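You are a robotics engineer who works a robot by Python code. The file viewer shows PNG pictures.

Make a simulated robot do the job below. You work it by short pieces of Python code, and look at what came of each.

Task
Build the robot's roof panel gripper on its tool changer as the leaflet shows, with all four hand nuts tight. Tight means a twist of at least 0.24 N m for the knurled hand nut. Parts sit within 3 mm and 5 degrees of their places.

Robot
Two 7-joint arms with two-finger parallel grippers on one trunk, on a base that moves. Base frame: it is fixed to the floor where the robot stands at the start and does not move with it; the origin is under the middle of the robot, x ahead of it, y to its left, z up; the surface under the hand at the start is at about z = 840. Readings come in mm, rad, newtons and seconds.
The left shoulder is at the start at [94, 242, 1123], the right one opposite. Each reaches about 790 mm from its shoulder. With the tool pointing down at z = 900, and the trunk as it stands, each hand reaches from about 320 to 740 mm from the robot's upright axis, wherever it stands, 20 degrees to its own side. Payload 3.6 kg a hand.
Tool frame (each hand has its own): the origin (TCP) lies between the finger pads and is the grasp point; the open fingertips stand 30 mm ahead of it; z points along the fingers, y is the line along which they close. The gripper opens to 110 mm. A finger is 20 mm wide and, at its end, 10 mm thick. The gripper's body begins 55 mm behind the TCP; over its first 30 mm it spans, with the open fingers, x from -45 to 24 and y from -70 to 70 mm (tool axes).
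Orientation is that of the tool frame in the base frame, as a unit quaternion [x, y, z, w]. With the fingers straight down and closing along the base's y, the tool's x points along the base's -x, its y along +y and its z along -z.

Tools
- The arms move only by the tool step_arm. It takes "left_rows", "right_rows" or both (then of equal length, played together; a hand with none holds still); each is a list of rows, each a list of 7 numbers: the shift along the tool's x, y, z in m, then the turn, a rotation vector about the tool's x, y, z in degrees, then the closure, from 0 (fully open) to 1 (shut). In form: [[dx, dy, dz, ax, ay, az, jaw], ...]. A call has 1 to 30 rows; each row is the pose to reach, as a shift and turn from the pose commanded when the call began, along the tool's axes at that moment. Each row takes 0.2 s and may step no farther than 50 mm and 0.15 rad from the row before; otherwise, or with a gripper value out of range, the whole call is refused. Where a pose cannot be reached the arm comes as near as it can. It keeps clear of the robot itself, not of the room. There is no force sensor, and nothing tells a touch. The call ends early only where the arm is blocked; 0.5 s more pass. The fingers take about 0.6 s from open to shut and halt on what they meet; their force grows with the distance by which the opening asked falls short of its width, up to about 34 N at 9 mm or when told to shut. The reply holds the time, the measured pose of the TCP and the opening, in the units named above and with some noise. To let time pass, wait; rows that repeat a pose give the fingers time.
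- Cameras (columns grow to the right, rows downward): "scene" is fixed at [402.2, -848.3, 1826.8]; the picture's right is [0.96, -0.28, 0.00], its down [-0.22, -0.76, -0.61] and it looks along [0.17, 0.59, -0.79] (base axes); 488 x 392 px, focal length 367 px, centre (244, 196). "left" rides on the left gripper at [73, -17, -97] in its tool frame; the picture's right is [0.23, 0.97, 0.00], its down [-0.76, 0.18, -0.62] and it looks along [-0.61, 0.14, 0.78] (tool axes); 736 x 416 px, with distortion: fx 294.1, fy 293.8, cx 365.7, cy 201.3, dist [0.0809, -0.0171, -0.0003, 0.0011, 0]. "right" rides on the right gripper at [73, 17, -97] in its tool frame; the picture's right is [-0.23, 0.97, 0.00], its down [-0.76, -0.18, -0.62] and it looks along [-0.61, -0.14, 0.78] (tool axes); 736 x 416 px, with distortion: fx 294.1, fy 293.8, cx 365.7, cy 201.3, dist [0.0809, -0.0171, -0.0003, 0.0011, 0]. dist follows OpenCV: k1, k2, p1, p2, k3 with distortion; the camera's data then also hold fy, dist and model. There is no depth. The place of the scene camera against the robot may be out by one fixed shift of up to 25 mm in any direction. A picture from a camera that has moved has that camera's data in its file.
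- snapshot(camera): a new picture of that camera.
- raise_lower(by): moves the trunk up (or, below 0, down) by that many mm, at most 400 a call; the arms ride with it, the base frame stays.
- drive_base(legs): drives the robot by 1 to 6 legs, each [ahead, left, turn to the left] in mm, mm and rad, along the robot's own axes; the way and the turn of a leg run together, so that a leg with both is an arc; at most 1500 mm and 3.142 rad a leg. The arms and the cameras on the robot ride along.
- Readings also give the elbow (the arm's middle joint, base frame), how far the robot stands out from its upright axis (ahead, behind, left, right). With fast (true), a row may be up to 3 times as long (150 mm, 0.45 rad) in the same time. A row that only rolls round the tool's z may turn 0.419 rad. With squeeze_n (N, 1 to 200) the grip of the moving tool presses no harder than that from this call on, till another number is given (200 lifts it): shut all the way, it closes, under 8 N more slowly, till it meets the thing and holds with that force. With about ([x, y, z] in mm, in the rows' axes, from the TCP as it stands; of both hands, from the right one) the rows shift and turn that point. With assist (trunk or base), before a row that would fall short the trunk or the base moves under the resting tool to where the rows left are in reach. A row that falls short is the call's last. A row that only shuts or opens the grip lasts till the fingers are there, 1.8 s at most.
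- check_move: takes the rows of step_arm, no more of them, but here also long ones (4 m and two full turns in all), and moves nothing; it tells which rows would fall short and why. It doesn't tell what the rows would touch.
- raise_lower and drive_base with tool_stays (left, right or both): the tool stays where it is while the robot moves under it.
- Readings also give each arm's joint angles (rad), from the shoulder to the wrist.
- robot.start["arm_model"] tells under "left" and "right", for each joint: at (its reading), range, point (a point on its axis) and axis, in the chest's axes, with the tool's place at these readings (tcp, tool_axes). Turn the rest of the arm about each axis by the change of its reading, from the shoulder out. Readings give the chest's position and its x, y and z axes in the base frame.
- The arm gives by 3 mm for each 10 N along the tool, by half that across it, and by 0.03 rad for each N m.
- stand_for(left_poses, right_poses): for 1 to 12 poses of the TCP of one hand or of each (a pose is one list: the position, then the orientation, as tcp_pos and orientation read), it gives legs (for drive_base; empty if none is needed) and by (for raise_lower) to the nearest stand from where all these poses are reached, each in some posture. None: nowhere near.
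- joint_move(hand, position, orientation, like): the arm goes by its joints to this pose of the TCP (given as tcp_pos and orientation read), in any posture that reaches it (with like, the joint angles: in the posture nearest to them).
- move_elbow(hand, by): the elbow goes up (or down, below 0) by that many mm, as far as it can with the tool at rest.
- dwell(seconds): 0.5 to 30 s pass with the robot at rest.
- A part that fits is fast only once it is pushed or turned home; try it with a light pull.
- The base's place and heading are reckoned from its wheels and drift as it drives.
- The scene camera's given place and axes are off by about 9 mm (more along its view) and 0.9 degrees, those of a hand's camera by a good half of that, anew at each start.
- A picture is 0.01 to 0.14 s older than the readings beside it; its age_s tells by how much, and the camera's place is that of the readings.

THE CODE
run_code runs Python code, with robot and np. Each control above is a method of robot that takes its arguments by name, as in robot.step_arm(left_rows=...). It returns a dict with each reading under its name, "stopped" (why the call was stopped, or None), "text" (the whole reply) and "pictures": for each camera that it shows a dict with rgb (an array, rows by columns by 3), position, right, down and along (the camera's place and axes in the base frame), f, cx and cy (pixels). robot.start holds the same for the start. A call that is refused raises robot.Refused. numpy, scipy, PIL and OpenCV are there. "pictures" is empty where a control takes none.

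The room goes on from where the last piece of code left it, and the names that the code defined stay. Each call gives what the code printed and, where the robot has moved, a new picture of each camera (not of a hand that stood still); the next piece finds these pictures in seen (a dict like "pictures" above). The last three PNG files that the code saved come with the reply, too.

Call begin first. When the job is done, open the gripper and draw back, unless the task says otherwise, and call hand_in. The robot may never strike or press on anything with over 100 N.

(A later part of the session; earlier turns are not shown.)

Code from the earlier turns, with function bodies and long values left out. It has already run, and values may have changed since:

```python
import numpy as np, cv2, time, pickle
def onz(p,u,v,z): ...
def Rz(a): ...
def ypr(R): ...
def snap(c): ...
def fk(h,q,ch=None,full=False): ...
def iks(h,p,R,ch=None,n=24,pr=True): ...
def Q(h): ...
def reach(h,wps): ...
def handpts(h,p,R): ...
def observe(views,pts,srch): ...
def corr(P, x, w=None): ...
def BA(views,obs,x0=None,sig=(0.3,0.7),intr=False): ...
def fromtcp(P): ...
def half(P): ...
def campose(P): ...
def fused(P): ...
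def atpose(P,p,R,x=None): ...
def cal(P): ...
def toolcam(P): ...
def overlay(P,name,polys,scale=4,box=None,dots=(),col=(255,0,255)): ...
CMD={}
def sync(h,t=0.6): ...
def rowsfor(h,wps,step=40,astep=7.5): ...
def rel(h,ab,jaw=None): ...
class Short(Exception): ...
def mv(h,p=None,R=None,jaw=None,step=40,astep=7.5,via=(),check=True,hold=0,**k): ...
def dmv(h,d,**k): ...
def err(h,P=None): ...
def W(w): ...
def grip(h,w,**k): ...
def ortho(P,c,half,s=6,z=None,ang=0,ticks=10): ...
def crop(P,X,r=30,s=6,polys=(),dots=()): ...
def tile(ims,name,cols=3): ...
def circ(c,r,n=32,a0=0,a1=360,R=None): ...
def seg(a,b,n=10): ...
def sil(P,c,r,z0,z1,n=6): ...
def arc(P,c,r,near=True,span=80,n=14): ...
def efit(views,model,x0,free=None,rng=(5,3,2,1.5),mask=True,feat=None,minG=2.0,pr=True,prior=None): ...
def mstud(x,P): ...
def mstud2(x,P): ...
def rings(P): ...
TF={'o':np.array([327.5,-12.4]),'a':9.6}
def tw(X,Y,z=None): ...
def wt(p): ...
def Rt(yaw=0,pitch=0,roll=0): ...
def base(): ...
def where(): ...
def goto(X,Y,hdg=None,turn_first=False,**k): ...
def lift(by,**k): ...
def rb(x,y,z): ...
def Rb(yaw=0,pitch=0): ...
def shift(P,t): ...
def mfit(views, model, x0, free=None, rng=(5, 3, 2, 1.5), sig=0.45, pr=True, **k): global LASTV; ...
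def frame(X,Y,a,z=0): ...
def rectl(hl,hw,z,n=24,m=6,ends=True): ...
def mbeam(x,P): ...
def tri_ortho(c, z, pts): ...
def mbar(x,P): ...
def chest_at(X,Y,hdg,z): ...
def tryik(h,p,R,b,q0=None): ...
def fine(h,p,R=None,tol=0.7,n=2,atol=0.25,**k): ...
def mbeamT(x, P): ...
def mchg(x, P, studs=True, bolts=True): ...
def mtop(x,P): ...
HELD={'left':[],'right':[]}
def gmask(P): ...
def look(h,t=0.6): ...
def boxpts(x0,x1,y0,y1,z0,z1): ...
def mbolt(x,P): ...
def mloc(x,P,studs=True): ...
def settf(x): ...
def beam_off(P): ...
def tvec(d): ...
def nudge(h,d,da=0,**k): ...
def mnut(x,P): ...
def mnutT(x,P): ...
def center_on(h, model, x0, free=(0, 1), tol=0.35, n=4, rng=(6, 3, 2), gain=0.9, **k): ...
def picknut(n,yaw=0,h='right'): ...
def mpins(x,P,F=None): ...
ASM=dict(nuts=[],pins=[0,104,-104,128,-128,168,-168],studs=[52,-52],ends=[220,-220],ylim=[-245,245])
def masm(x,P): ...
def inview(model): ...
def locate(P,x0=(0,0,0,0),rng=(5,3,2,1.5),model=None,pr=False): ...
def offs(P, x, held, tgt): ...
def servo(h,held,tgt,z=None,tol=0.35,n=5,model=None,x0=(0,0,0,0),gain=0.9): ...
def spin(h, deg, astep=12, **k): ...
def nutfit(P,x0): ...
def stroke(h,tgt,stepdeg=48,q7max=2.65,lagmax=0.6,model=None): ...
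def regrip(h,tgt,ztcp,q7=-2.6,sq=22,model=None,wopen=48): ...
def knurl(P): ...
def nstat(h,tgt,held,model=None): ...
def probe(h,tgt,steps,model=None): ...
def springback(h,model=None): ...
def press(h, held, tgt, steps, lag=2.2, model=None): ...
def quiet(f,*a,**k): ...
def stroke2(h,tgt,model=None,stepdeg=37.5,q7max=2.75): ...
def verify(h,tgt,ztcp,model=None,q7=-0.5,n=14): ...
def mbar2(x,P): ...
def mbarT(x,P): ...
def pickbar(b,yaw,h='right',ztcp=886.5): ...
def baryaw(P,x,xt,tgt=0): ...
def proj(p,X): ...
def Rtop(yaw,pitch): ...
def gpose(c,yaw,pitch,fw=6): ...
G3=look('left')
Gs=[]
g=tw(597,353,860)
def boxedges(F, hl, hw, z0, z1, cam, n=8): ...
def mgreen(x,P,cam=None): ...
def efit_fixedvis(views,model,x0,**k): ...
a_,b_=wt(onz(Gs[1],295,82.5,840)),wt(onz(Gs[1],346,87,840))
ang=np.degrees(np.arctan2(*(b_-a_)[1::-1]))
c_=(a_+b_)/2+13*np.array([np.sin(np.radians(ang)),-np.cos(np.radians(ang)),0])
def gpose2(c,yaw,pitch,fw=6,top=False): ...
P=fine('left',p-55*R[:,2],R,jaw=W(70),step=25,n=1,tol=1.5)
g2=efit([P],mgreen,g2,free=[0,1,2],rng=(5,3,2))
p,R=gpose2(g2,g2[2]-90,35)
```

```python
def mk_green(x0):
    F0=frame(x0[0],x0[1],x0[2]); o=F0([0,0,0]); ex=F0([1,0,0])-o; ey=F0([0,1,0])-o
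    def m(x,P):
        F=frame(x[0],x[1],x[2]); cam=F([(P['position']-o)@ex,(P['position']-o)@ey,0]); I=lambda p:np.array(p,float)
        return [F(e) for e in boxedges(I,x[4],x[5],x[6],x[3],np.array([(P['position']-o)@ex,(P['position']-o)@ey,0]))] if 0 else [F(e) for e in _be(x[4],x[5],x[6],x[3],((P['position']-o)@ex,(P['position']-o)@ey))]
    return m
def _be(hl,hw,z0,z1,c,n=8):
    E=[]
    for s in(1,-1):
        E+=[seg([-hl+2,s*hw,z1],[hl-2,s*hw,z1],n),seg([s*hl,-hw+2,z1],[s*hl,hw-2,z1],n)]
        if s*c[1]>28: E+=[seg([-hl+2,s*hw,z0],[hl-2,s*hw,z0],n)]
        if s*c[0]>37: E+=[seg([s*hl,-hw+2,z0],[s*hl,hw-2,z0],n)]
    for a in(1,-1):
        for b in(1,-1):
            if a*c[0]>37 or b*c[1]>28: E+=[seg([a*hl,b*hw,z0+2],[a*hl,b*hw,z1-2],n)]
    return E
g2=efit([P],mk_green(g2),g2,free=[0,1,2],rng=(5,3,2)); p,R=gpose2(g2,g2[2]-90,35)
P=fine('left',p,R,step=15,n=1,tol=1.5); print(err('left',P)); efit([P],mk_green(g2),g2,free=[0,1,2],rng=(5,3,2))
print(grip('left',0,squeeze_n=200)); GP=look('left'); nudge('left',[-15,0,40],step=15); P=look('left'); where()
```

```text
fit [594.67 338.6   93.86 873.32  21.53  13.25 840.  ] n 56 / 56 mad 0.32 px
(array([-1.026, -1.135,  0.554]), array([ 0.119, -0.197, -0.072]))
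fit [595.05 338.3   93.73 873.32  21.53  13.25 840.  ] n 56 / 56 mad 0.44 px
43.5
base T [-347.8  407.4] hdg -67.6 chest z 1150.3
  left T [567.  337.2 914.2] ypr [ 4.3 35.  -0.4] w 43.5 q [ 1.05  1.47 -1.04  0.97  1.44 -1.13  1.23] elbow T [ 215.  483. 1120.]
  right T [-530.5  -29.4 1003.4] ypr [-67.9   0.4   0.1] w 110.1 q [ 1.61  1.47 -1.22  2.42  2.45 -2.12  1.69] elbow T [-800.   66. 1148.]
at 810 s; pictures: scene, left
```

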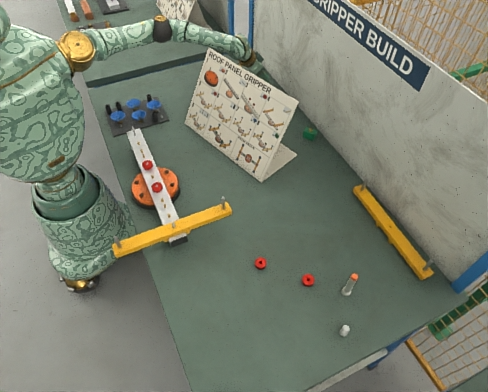

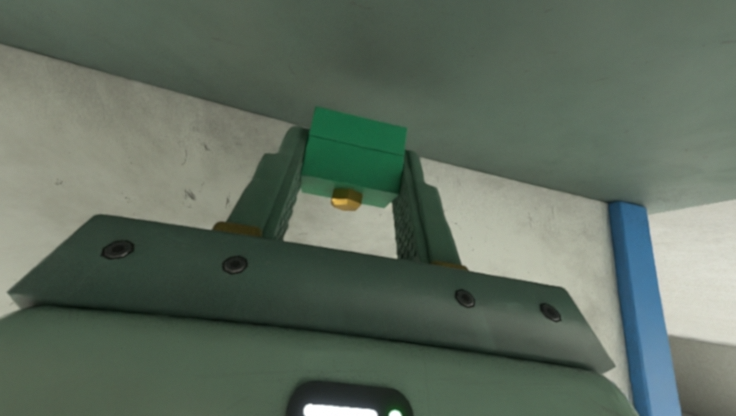

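```python
zg=GP['tool'][0][2]; Rg=GP['tool'][1]; print(zg)
mv('left',tw(380,520,1020),Rg,via=[(tw(530,430,960),Rg)],step=25)
lift(125); goto(-470,420,-30); 
mv('left',tw(70,570,1000),Rt(0,35),step=25)
P=fine('left',tw(70,570,zg+8),Rt(0,35),step=20,n=1,tol=1.5); where()
```

```text
875.6012349997826
base T [-467.7  414.5] hdg -29.4 chest z 1272.6
  left T [  27.4  954.  1146. ] ypr [42.4 34.9 -0.3] w 43.5 q [ 0.46  2.48 -1.28  1.97  1.58 -0.48  1.44] elbow T [-268.  825. 1490.]
  right T [-346.8  -37.6 1129.5] ypr [-29.7   0.2   0.2] w 110.1 q [ 1.37  1.36 -1.08  2.3   2.44 -2.2   1.7 ] elbow T [-618. -126. 1261.]
base T [-467.7  414.5] hdg -29.4 chest z 1272.6
  left T [ 70.2 568.6 884. ] ypr [-0.1 34.7  0.2] w 43.5 q [ 0.27  1.19 -0.81  2.07  0.68 -1.4   1.93] elbow T [-128.  822. 1141.]
  right T [-346.6  -37.8 1129.5] ypr [-29.7   0.2   0.2] w 110.1 q [ 1.37  1.36 -1.08  2.3   2.44 -2.2   1.7 ] elbow T [-618. -126. 1261.]
at 828 s; pictures: scene, right, left
```

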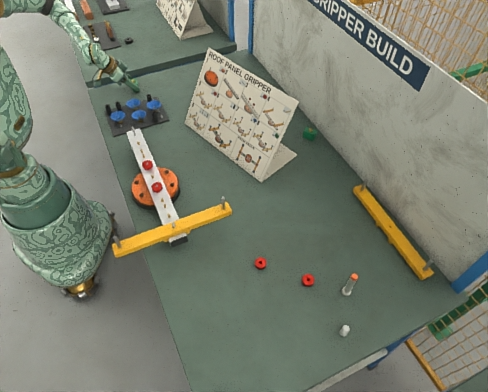

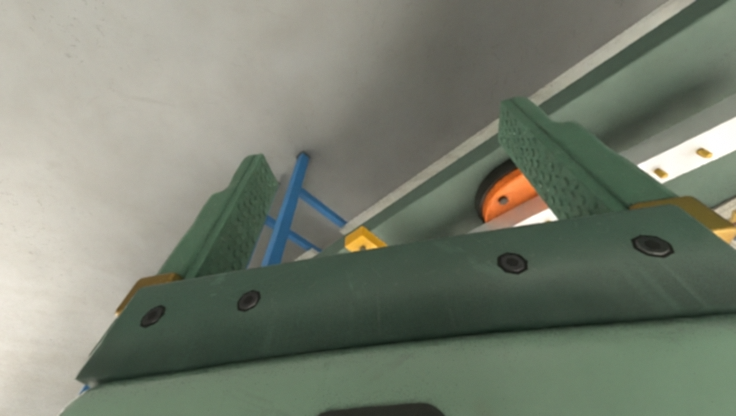

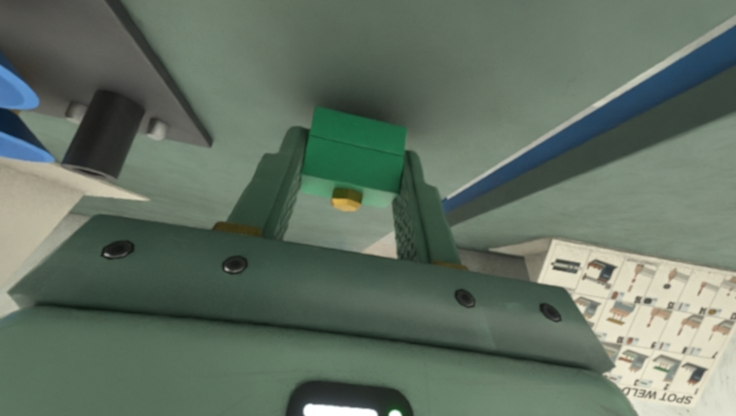

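```python
nudge('left',[0,0,-(P['tool'][0][2]-zg)-0.8],step=4); P=look('left'); print(err('left',P),P['tool'][0][2])
grip('left',66); nudge('left',[-25,0,60],step=20); mv('left',tw(30,560,1020),Rt(0,5),jaw=0); TR=[look('left')]
print(wt(onz(TR[0],*proj(TR[0],tw(81,569,873))[0],873)))
for X,Y,z,yw,pt in [(-40,420,1060,-10,0),(20,420,1010,20,5),(-20,440,1000,-50,5),(-70,400,1000,0,0)]:
    try: mv('left',tw(X,Y,z),Rt(yw,pt)); TR.append(look('left'))
    except Short as e: print(e)
where()
tile([ortho(P,tw(40,440,844),(150,160),2,ang=TF['a'],ticks=50) for P in TR[1:]],'a.png',2)
Sn=snap('scene'); tile([cv2.resize(im['rgb'][:140,60:260],None,fx=4,fy=4,interpolation=cv2.INTER_CUBIC) for im in (seen['scene'],Sn)],'b.png',2)
```

```text
(array([-1.098,  0.594,  0.879]), array([0.132, 0.123, 0.035])) 875.3625028606139
[ 81. 569. 873.]
base T [-467.7  414.5] hdg -29.4 chest z 1274.0
  left T [-69.6 397.3 998.8] ypr [-0.1 -0.3  0.1] w 110.0 q [ 1.    0.79 -1.12  2.2   2.   -2.25  2.59] elbow T [ -34.  680. 1138.]
  right T [-346.8  -38.5 1128.3] ypr [-29.7   0.2   0.2] w 110.1 q [ 1.36  1.36 -1.08  2.3   2.44 -2.2   1.7 ] elbow T [-618. -126. 1261.]
at 844 s; pictures: scene, left, a.png, b.png
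```

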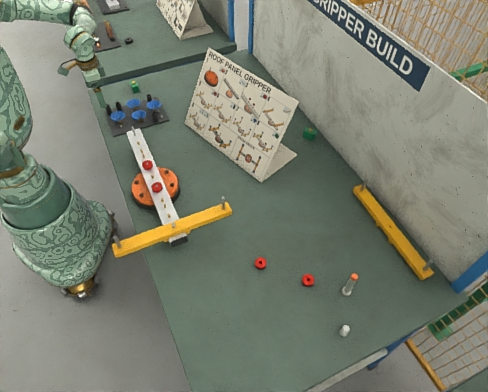

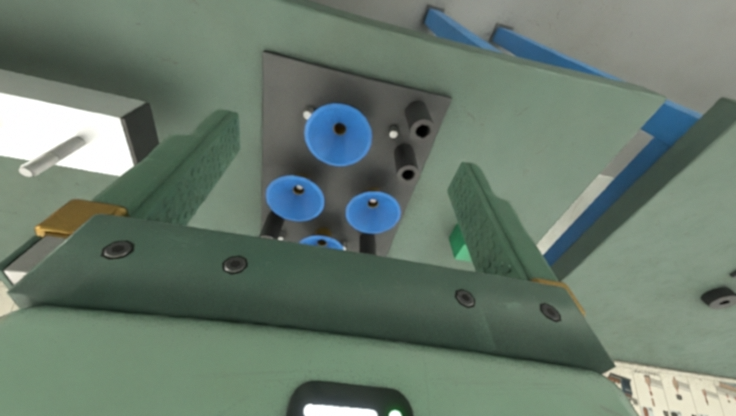

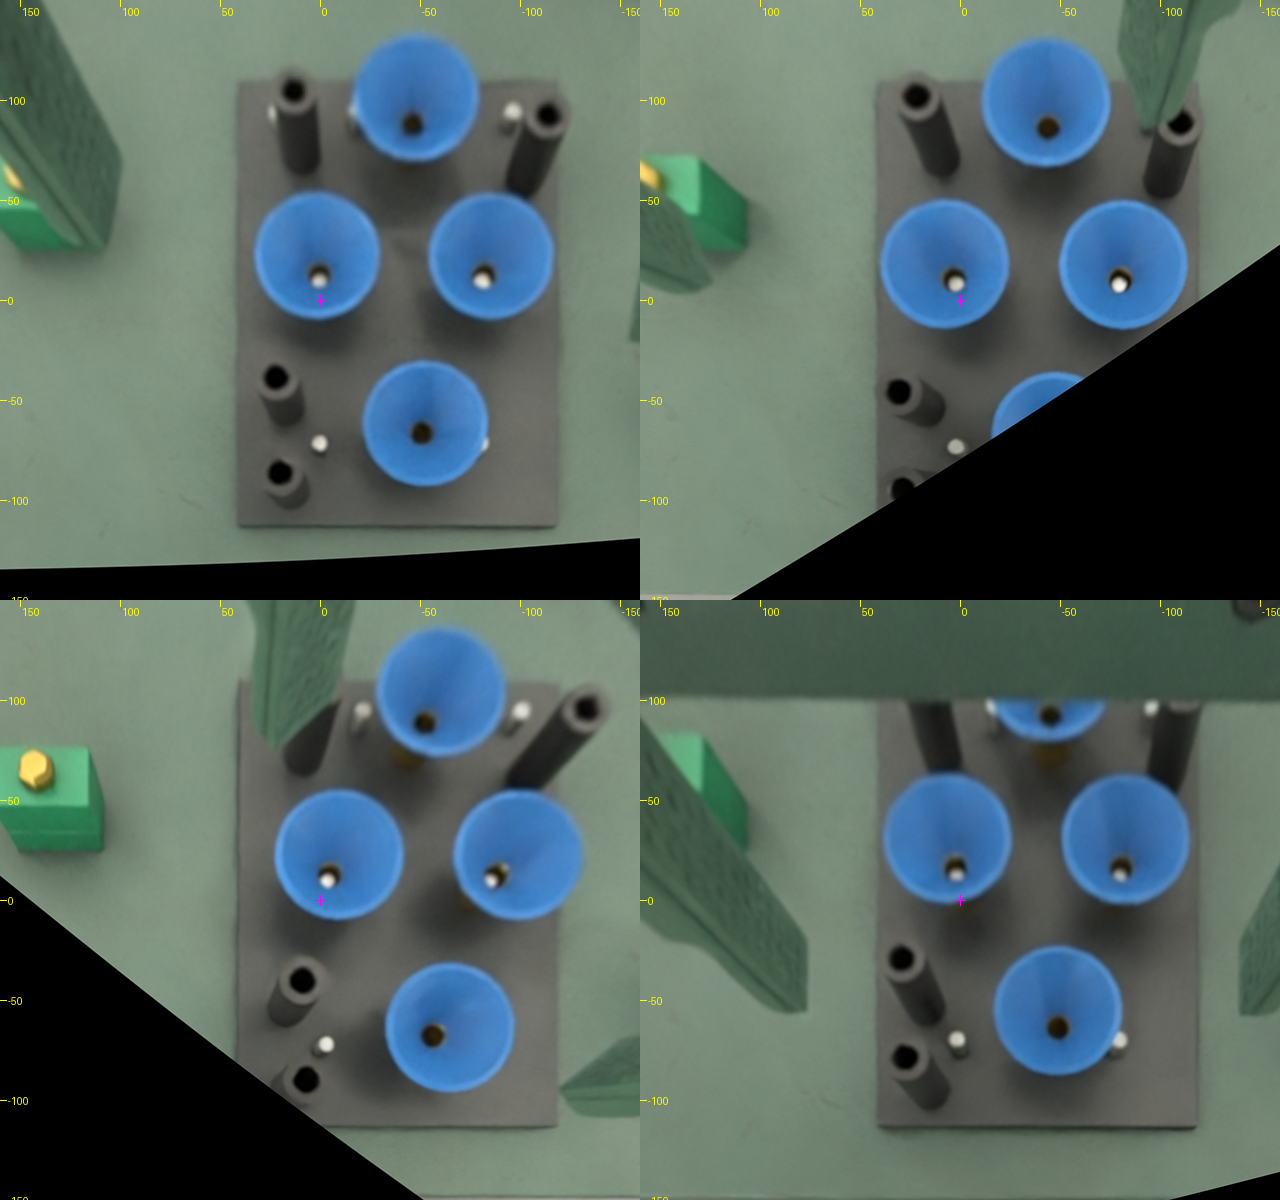

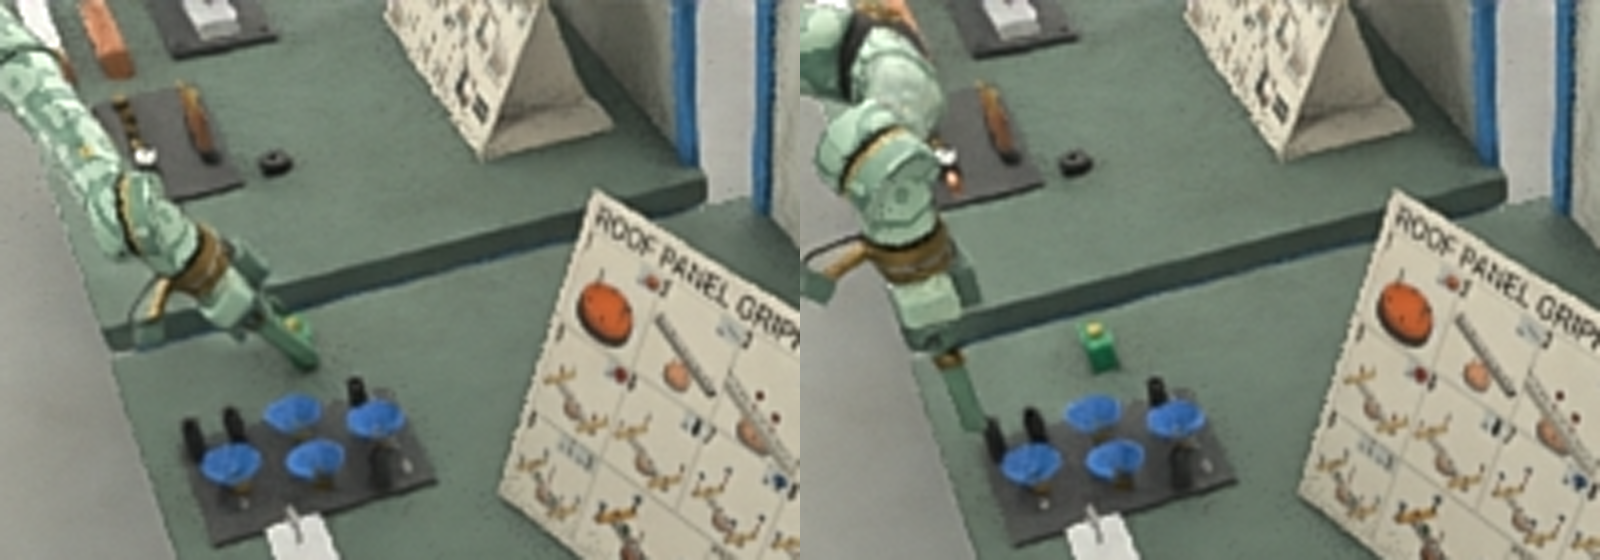

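```python
TFtray=dict(TF)
mv('left',tw(-70,400,1130),Rt(-10,0)); mv('left',rb(290,340,1130),Rb(10,0))
goto(-460,220,0); 
mv('right',tw(-20,-100,1080),Rt(0,0)); P=look('right'); ASM['ends']=[220]; ASM['ylim']=[-195,245]
x=locate(P,rng=(16,10,5,3,2),pr=True); x=efit([P],masm,x,rng=(4,2,1.5)); overlay(P,'a.png',masm(x,P),2,(0,0,736,300)); where()
```

```text
base T [-461.7  224.6] hdg 0.5 chest z 1272.5
  left T [-173.6  565.  1132.1] ypr [11.  -0.1  0.1] w 110.0 q [ 1.33  1.49 -1.03  2.43  2.48 -2.16  1.87] elbow T [-366.  777. 1268.]
  right T [-124.  -105.8 1129.6] ypr [0.6 0.4 0.1] w 110.1 q [ 1.37  1.36 -1.08  2.3   2.44 -2.2   1.7 ] elbow T [-315. -320. 1260.]
fit [-3.02 -2.69 -0.31 -0.23] n 323 / 448 mad 0.33 px
fit [-3.02 -2.69 -0.31 -0.23] n 323 / 448 mad 0.33 px
base T [-461.7  224.6] hdg 0.5 chest z 1272.5
  left T [-173.6  565.1 1132.1] ypr [11.  -0.1  0.1] w 110.0 q [ 1.33  1.49 -1.03  2.43  2.48 -2.16  1.87] elbow T [-366.  777. 1268.]
  right T [ -18.7  -98.7 1078. ] ypr [ 0.1  0.1 -0. ] w 110.1 q [ 1.28  1.08 -1.11  1.9   2.21 -2.17  1.54] elbow T [-241. -277. 1221.]
at 853 s; pictures: scene, right, left, a.png
```

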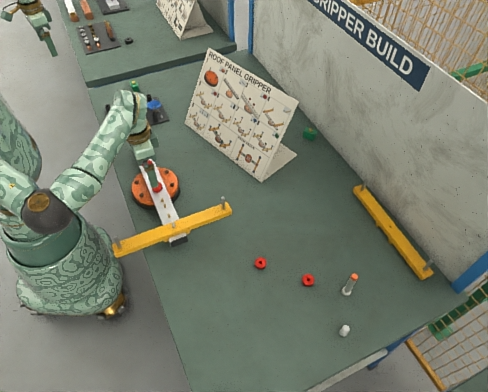

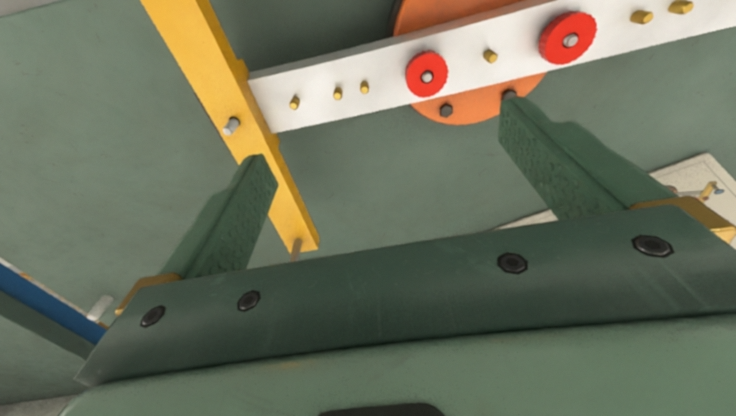

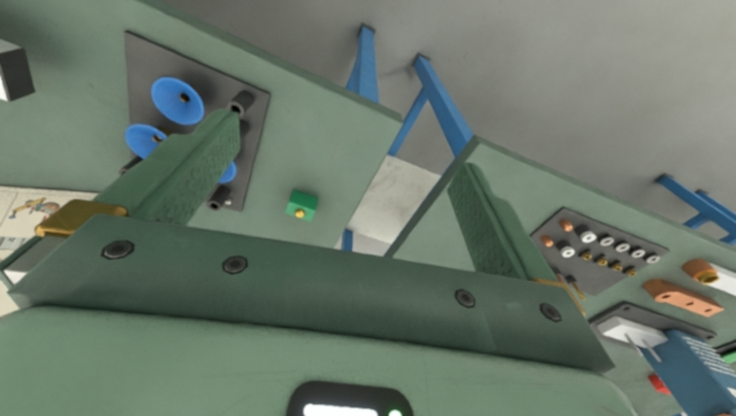

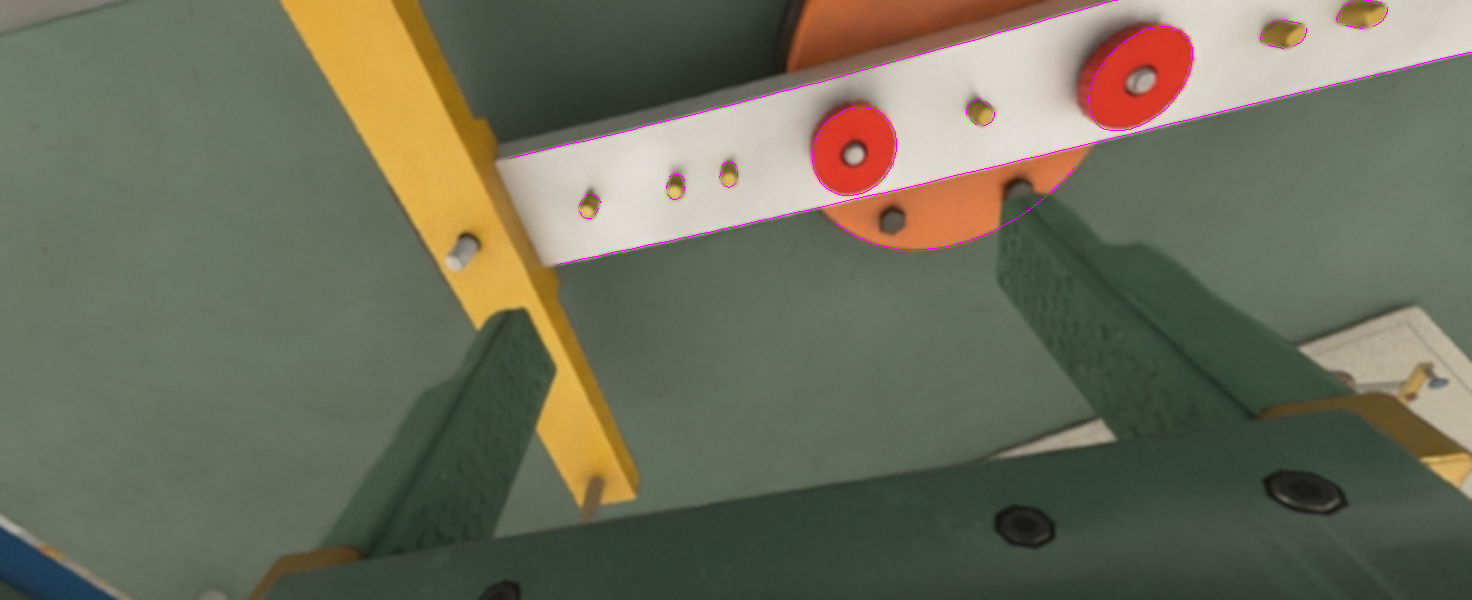

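```python
settf(x)
mv('right',tw(0,-220,1010),Rt(0),jaw=W(56)); sync('right')
HELD['right']=[boxpts(-100,75,-18.5,18.5,14,34)]
P=fine('right',tw(0,-220,944.5),Rt(0),step=15,n=1,tol=1.5)
P,x,d=servo('right',[0,0,14.3],(0,-220),z=930,tol=0.5,n=3); CMD['right']=P['tool']
print(grip('right',0))
P,d,lag=press('right',[0,0,34.3],(0,-220),[-4,-6,-8,-10,-10,-12],lag=99)
XR=efit([dict(toolcam(P),occ=[])],mbarT,[0,0,14.3,0,0,0],free=[0,1,2,3,4],rng=(5,3,2))
```

```text
TF {'o': array([326.595, -10.857]), 'a': np.float64(9.063268091142456)}
  off [ -0.73  -0.29 930.67] asm [-0.04  0.05  0.01  0.26]
  off [ -0.73  -0.29 930.66] asm [0.   0.06 0.   0.26]
  off [  0.66  -0.03 930.48] asm [-1.49 -0.33  0.03 -0.17]
  off [  0.66  -0.09 930.54] asm [-1.5  -0.3   0.04 -0.19]
35.7
  at [  0.94  -0.41 913.43] behind -1.0 tilt [-0.2   0.17 -0.03] asm [ 0.2  0.4  0.  -0.1]
  at [  1.34   0.57 920.31] behind 0.9 tilt [-0.14  0.19 -0.07] asm [-0.4 -0.4 -0.  -0.3]
  at [  1.28  -0.32 927.95] behind 0.5 tilt [-0.17  0.28 -0.02] asm [-1.   0.4  0.  -0. ]
  at [ -0.1    0.25 938.39] behind 1.0 tilt [-0.15  0.12 -0.04] asm [-1.   0.3  0.   0.1]
  at [ -0.05  -0.48 948.54] behind 0.6 tilt [-0.17  0.19 -0.07] asm [-1.4  0.6 -0.  -0. ]
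  at [  0.78  -0.   960.22] behind 0.3 tilt [-0.13  0.18 -0.05] asm [-0.9 -0.1  0.   0.4]
fit [ 0.56  0.02 15.05  0.12  0.02  0.  ] n 55 / 80 mad 0.29 px
at 872 s; pictures: scene, right
```

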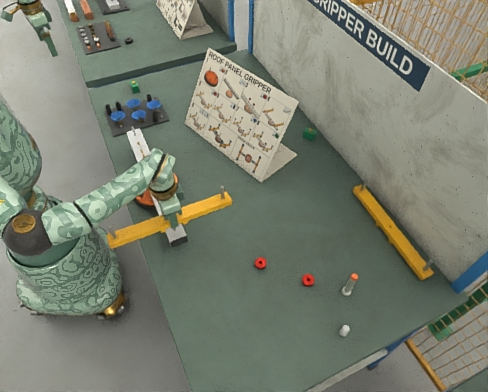

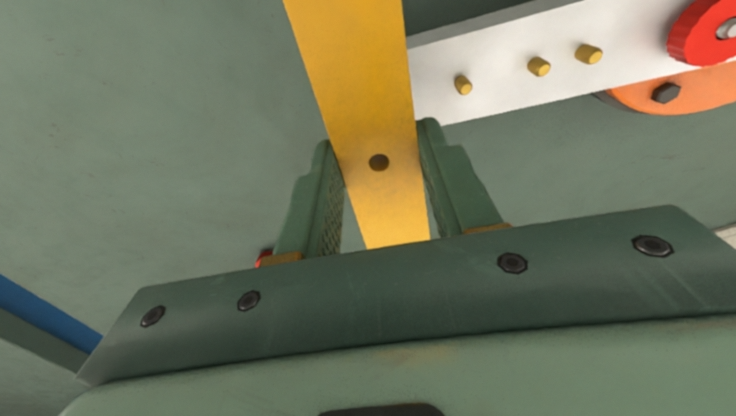

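```python
def placebar(Y,XR,h='right'):
    RB=np.array([XR[0],XR[1],XR[2]+20])
    P=fine(h,tw(0,Y,954+RB[2]),Rt(XR[3]),step=15,n=1,tol=1.5)
    x=locate(P); nudge(h,[0,0,0],-baryaw(P,x,XR))
    P,x,d=servo(h,RB,(0,Y),z=952.5,tol=0.45); print('yaw',baryaw(P,x,XR),ypr(P['tool'][1]))
    overlay(P,'a.png',masm(x,P),2,(0,0,736,300))
    P,d,lag=press(h,RB,(0,Y),[2,2,2,3,4,5,5,5,2,2,3,3,3,2,1.5,1.5,1.5],lag=2.2)
    xt=efit([dict(toolcam(P),occ=[])],mbarT,XR,free=[0,1,2,3,4],rng=(5,3,2)); print('yaw',baryaw(P,locate(P),xt))
    return d
ASM['ends']=[220,-220]; ASM['ylim']=[-245,245]
mv('right',tw(0,220,1015),Rt(0),via=[(tw(0,-220,1015),Rt(0))],step=25); where()
d=placebar(220,XR)
```

```text
base T [-459.9  224.9] hdg 0.8 chest z 1273.2
  left T [-173.   567.9 1132. ] ypr [11.3 -0.1  0.1] w 110.0 q [ 1.33  1.49 -1.03  2.43  2.48 -2.16  1.88] elbow T [-367.  778. 1268.]
  right T [  -0.7  222.1 1014.2] ypr [-0.  -0.4 -0.1] w 35.7 q [ 1.32  0.2  -1.35  1.52  1.96 -2.11  2.  ] elbow T [-109.  -45. 1176.]
  off [  0.25  -0.93 952.12] asm [-0.85  0.13  0.01  0.04]
  off [  0.19   0.37 951.62] asm [-0.75  0.4  -0.04  0.34]
yaw 0.22679515574522213 [ 9.375 -0.063 -0.269]
  at [ -0.48  -0.39 949.29] behind -0.3 tilt [-0.23  0.08  0.14] asm [-1.4  0.  -0.1  0.5]
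  at [ -0.39   0.19 946.89] behind -0.4 tilt [-0.24  0.05  0.19] asm [-1.1  0.5 -0.   0.3]
  at [ -0.18  -0.66 944.88] behind -0.0 tilt [-0.25  0.04  0.11] asm [-1.   0.7 -0.1  0.2]
  at [ -0.47  -0.8  942.22] behind 0.3 tilt [-0.16 -0.07  0.2 ] asm [-1.4  0.9 -0.   1.1]
  at [ -0.36  -1.08 938.1 ] behind 0.2 tilt [-0.19 -0.1   0.06] asm [-0.5  0.4 -0.1 -0. ]
  at [ -0.17  -1.04 932.08] behind -0.8 tilt [-0.16  0.09  0.17] asm [-0.3  1.  -0.   0.4]
  at [ -0.42  -1.08 928.63] behind 1.6 tilt [-0.05  0.1   0.18] asm [-1.5  0.3 -0.1  0.6]
  at [ -0.08  -0.68 923.65] behind 1.6 tilt [-0.21  0.06  0.17] asm [-0.5  0.4 -0.   0.4]
  at [ -0.1   -1.09 921.87] behind 1.8 tilt [-0.13  0.04  0.25] asm [-1.   1.4  0.   0.8]
  at [ -0.18  -1.28 919.51] behind -0.1 tilt [-0.21  0.07  0.23] asm [-0.8 -0.2  0.   0.7]
  at [  0.26  -1.1  915.89] behind -0.6 tilt [-0.17  0.05  0.18] asm [-1.2  0.9 -0.1 -0. ]
  at [  0.84  -0.96 913.9 ] behind 1.0 tilt [-0.2   0.06  0.24] asm [-0.8  0.9  0.   0.8]
  at [  0.46  -0.41 910.91] behind 1.0 tilt [-0.19  0.02  0.14] asm [-1.2  0.4 -0.1  0.7]
  at [ -0.07  -0.75 909.27] behind 1.4 tilt [-0.13 -0.07  0.15] asm [-1.1  0.8 -0.1  1. ]
  at [  0.01  -0.88 908.77] behind 1.4 tilt [-0.01 -0.38  0.05] asm [-1.9  0.1 -0.1  1.8]
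  at [  0.01  -0.89 908.75] behind 2.8 tilt [-0.01 -0.38  0.08] asm [-1.8  0.1 -0.1  1.8]
fit [ 0.81  0.02 15.08  0.14  0.31  0.  ] n 54 / 80 mad 0.14 px
yaw 0.20210781829283064
at 898 s; pictures: scene, right, a.png
```

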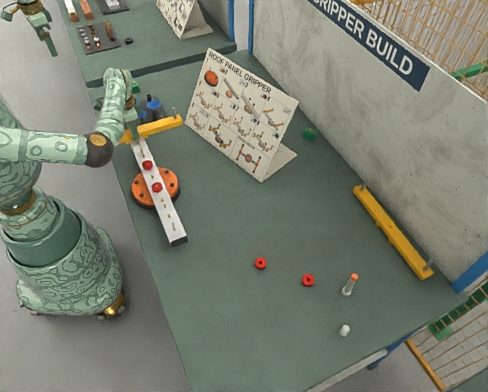

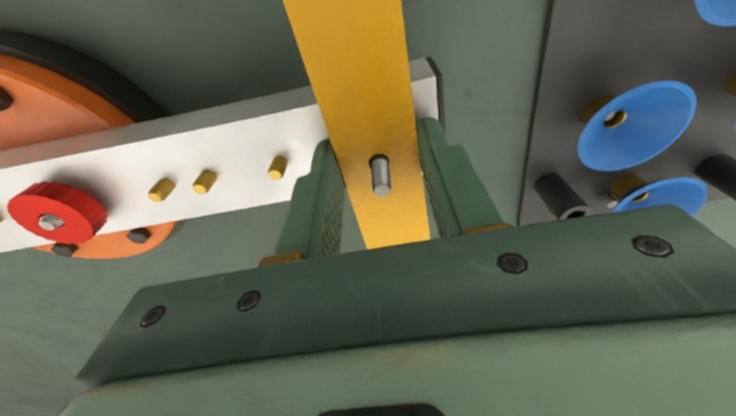

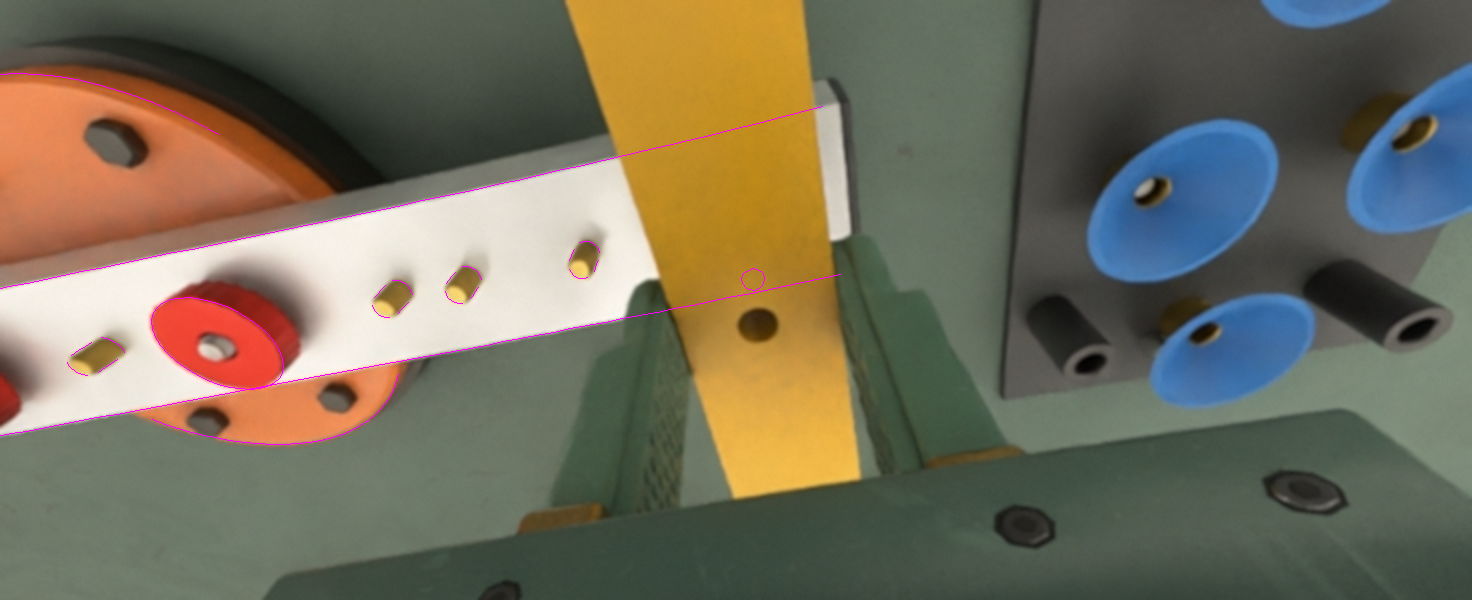

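```python
nudge('right',[0,0,2]); grip('right',54); HELD['right']=[]; nudge('right',[0,0,70],step=20); sync('right')
ASM['ends']=[-220]; ASM['ylim']=[-245,195]
mv('right',tw(0,220,1100),Rt(0),jaw=0); mv('right',rb(330,-330,1130),Rb(0,0))
goto(-460,-290); goto(-345,-290,68,turn_first=True)
mv('right',tw(80,-130,1100),Rt(130,0)); P=look('right'); x=locate(P,rng=(20,14,8,5,3,2),pr=True); x=efit([P],masm,x,rng=(4,2,1.5)); overlay(P,'a.png',masm(x,P),2,(0,0,736,300))
```

```text
base T [-464.3 -298.7] hdg -0.1 chest z 1270.8
  left T [-170.2   46.  1131.8] ypr [10.5 -0.1  0.1] w 110.0 q [ 1.34  1.49 -1.02  2.43  2.49 -2.17  1.88] elbow T [-359.  257. 1269.]
  right T [-131.4 -627.1 1128.2] ypr [-0.  -0.2  0.1] w 110.0 q [ 1.47  1.38 -1.18  2.31  2.46 -2.18  1.71] elbow T [-322. -835. 1265.]
base T [-341.4 -280.6] hdg 69.5 chest z 1270.6
  left T [-559.6  108.1 1131.1] ypr [80.  -0.2  0.1] w 110.0 q [ 1.34  1.49 -1.02  2.43  2.49 -2.17  1.88] elbow T [-826.    4. 1268.]
  right T [  82.1  -92.1 1128.9] ypr [69.5 -0.3  0.1] w 110.0 q [ 1.47  1.38 -1.18  2.31  2.46 -2.18  1.71] elbow T [ 215. -344. 1264.]
fit [ 0.01  0.28  0.04 -0.72] n 341 / 448 mad 0.37 px
fit [-0.01  0.29  0.05 -0.75] n 341 / 448 mad 0.37 px
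at 919 s; pictures: scene, right, left, a.png
```

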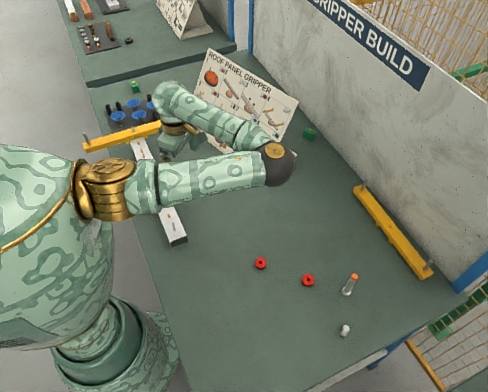

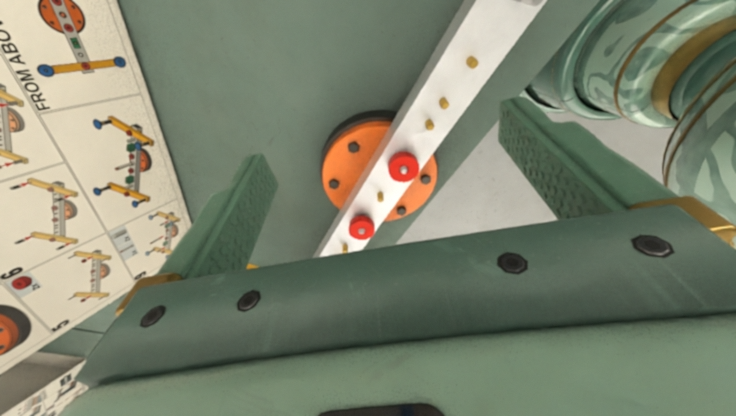

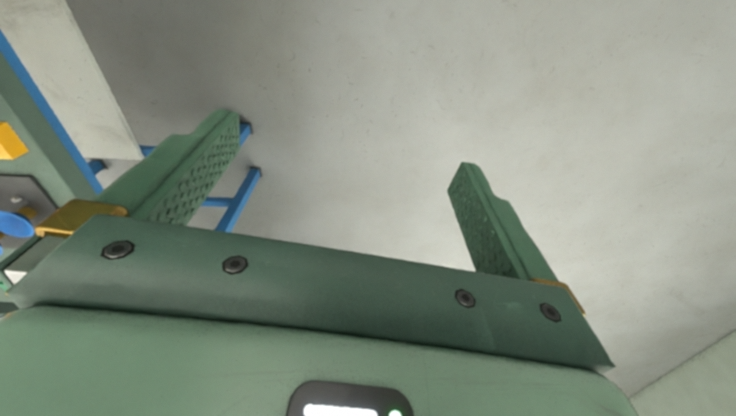

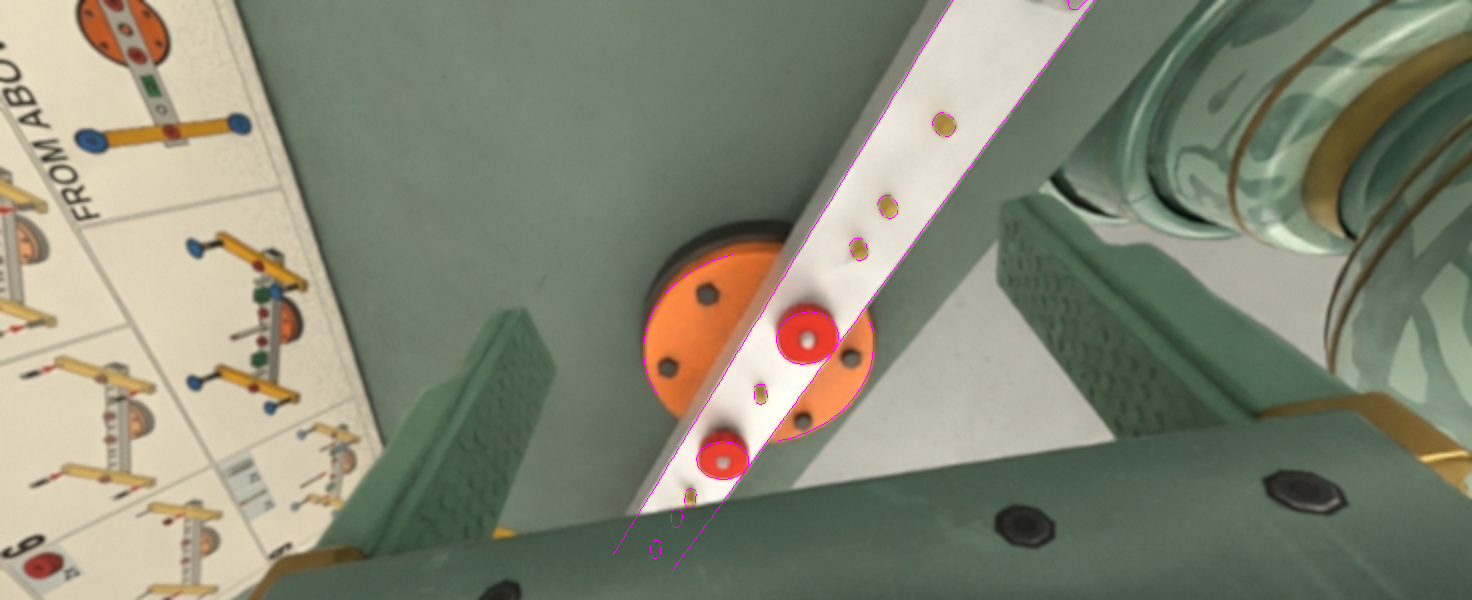

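```python
mv('right',tw(280,-330,1170),Rt(110,0))
mv('left',tw(-170,60,1180),Rt(170,0),via=[(tw(-400,110,1180),Rt(125,0))]); 
lift(-125)
mv('left',tw(-150,40,1060),Rt(262,10)); E=look('left'); where()
pl=[seg(tw(X,-330,840),tw(X,-150,840)) for X in(-110,-130,-150,-170)]
overlay(E,'a.png',pl,2.5,(150,0,650,280));
```

```text
Traceback (most recent call last):
  File "code88", line 3, in <module>
    mv('left',tw(-170,60,1180),Rt(170,0),via=[(tw(-400,110,1180),Rt(125,0))]);
    ~~^^^^^^^^^^^^^^^^^^^^^^^^^^^^^^^^^^^^^^^^^^^^^^^^^^^^^^^^^^^^^^^^^^^^^^^
Short: left hand would fall short: row 8 (row 8: joint 5, 7 at its end (1 is at the shoulder); short by 51.0 mm and 0.175 rad; another posture of the arm reaches the last pose; with assist the robot looks for a place from which the rows are in reach)
at 921 s; pictures: scene, right
```

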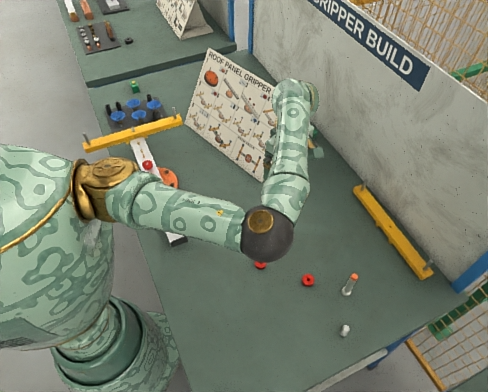

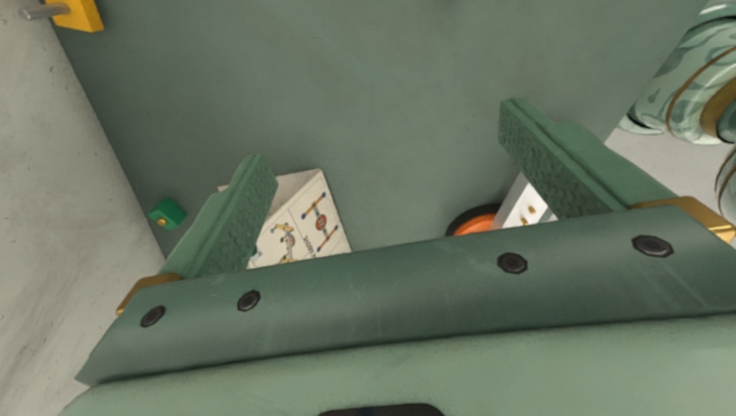

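```python
lift(-125); where()
Sn=snap('scene')
Sc=dict(Sn); 
# correct the scene camera by known points (changer nuts, beam end, leaflet corner)
pl=[seg(tw(X,-400,z),tw(X,-150,z)) for X,z in[(-110,840),(-135,840),(-160,840)]]
overlay(Sn,'a.png',pl+[circ(tw(0,y,926),17) for y in(52,-52)]+[circ(np.r_[base()[0],840],178,60)],4,(0,150,260,392));
```

```text
base T [-341.3 -280.6] hdg 69.5 chest z 1145.4
  left T [-557.8  114.8  998.3] ypr [79.8 -2.1  0.5] w 110.0 q [ 1.24  1.57 -0.84  2.51  2.5  -2.12  1.86] elbow T [-821.   17. 1150.]
  right T [ 281.2 -331.1 1045.2] ypr [110.3  -0.1  -0.1] w 110.0 q [ 0.98  2.47 -1.15  1.97  2.51 -1.49 -0.73] elbow T [  60. -505. 1312.]
at 924 s; pictures: scene, right, left, a.png
```

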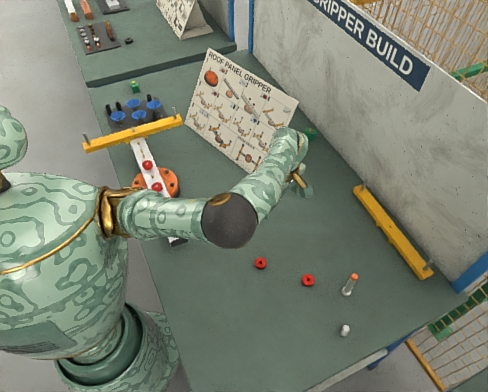

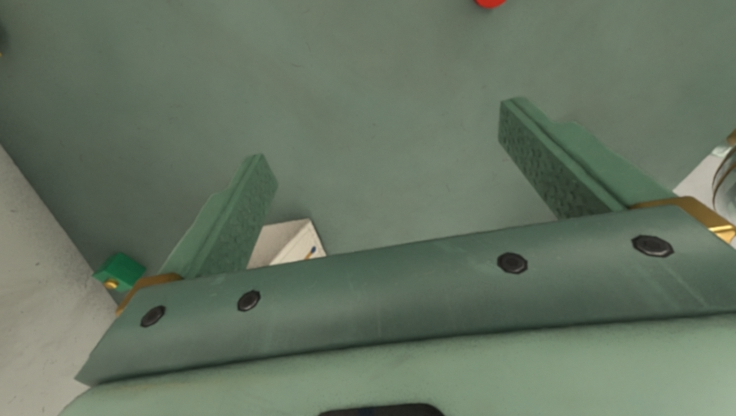

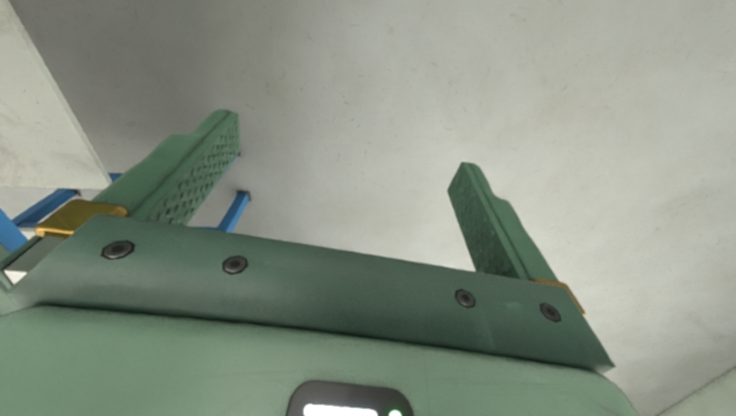

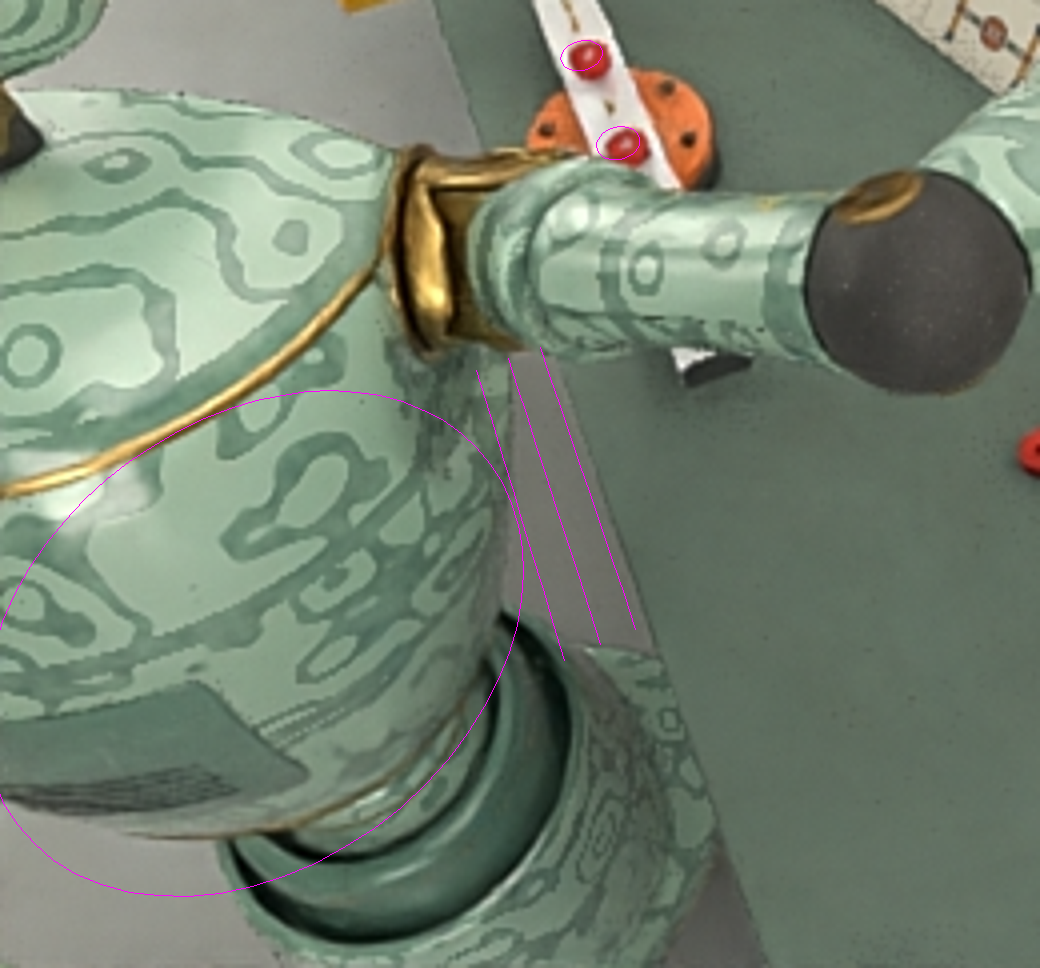

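```python
mv('left',rb(350,330,1010),Rb(10,0))
goto(-308,-290)
LE0=np.array([333,-120,842.]);LE1=np.array([481,-67,1112.]); LD=np.array([-0.33,0.944,0])
LP=np.array([LE0+(LE1-LE0)*a+LD*b for a in np.linspace(0,1,40) for b in np.linspace(0,420,43)]+[np.array([488,30,842])*(1-a)+np.array([450,25,1100])*a+LD*b for a in np.linspace(0,1,20) for b in np.linspace(0,230,12)])
def segd(P,a,b):
    t=np.clip((P-a)@(b-a)/((b-a)@(b-a)),0,1); return np.linalg.norm(P-(a+t[:,None]*(b-a)),axis=1).min()
def clear(h,q,ch=None):
    p,R,pts,_=fk(h,q,ch,True); T=lambda v:wt(v); s=-1 if h=='left' else 1
    d=[segd(LP,T(pts[3]),T(pts[5]))-48,segd(LP,T(pts[5]),T(p-110*R[:,2]))-50,segd(LP,T(p+R@[-10,-55,-80]),T(p+R@[-10,55,-80]))-40,segd(LP,T(p+R@[75,s*17,-105]),T(p+R@[40,0,-140]))-35]
    return np.array(d).round(0)
for yw,pt in[(50,60),(55,60),(58,58),(55,52),(60,62)]:
    p,R=gpose2((607,7),yw,pt,top=True); o=iks('right',p,R,n=14,pr=False); print(yw,pt,wt(p-190*R[:,2]))
    for q,m,el in o[:4]: print('   ',q.round(2),round(m,2),wt(el).round(0),clear('right',q))
```

```text
base T [-308.5 -291.8] hdg 69.4 chest z 1145.6
  left T [-493.2  150.2 1008.9] ypr [79.5  0.1 -0.2] w 110.0 q [ 1.24  1.35 -0.78  2.36  2.56 -2.34  2.02] elbow T [-755.   59. 1120.]
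  right T [ 313.9 -340.  1044.9] ypr [110.3  -0.1  -0.1] w 110.0 q [ 0.98  2.47 -1.14  1.97  2.51 -1.49 -0.73] elbow T [  95. -514. 1312.]
50 60 [ 488.389 -134.355  963.16 ]
    [ 0.87  0.99 -0.3   0.57 -1.69  0.57 -0.9 ] 0.53 [ 234. -260. 1021.] [25. 40. 24. 74.]
    [ 1.23  1.14 -1.45  0.57 -0.45  0.33 -1.21] 0.53 [ 249. -261. 1065.] [26. 40. 24. 74.]
    [ 1.45  0.62  2.01  0.57  2.41  0.96 -1.82] 0.45 [ 216. -158. 1058.] [ 1. 40. 24. 74.]
55 60 [ 501.16  -144.155  963.16 ]
    [ 1.38  0.74  2.04  0.34  2.37  0.95 -1.79] 0.3 [ 230. -196. 1052.] [20. 55. 33. 82.]
    [ 1.03  0.94 -0.23  0.33 -1.63  0.73 -1.31] 0.29 [ 235. -232. 1036.] [30. 55. 33. 82.]
    [ 1.16  1.03 -1.11  0.33 -0.72  0.6  -1.4 ] 0.29 [ 241. -236. 1050.] [31. 55. 33. 82.]
58 58 [ 511.312 -146.133  969.563]
55 52 [ 511.005 -130.095  987.826]
60 62 [ 512.876 -156.028  956.613]
at 928 s; pictures: scene, right, left
```

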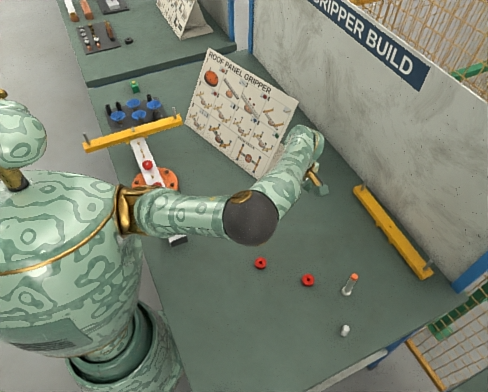

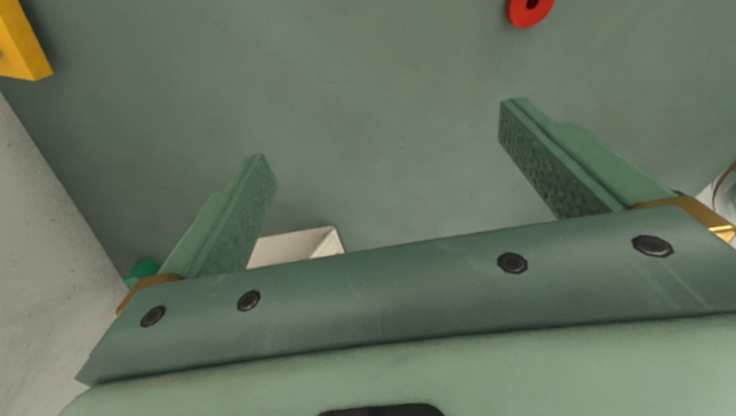

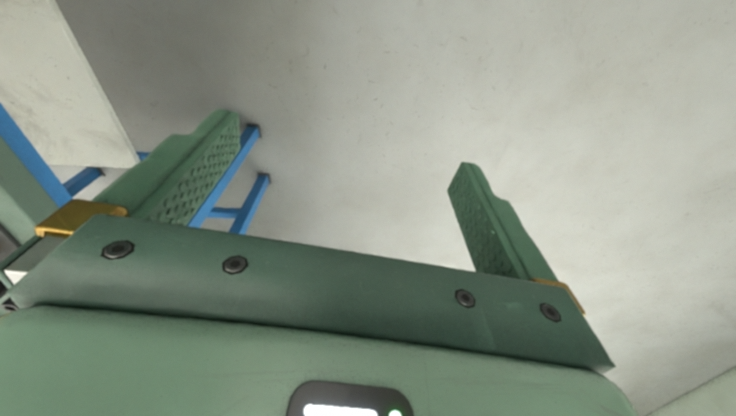

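```python
def simjm(h,q1):
    q0=Q(h); out=[]
    for a in np.linspace(0,1,11):
        q=q0+(q1-q0)*a; p,R,pts,_=fk(h,q,full=True); hp=np.array([wt(v) for v in handpts(h,p,R)]); out.append(np.r_[wt(p),hp[:,2].min(),hp[:,0].max(),clear(h,q).min()])
    print(np.array(out).round(0))
pA,RA=tw(470,-290,1030),Rtop(50,60)
o=iks('right',pA,RA,n=14)
```

```text
[-0.52  0.77  1.46  1.73 -2.13  1.37 -0.79] margin 0.63 elbow [ 529. -486.  986.]
   [ 1.61  2.31 -1.61  1.73 -1.08  0.5  -0.75] margin 0.25 elbow [ 529. -544. 1170.]
   [-0.    2.36 -1.46  1.73 -1.19 -1.17  1.06] margin 0.20 elbow [ 564. -318. 1340.]
   [ 0.75  0.68  1.51  1.73  2.53  2.66 -2.09] margin 0.20 elbow [ 559. -234.  953.]
at 928 s; pictures: none, as the robot has not moved
```

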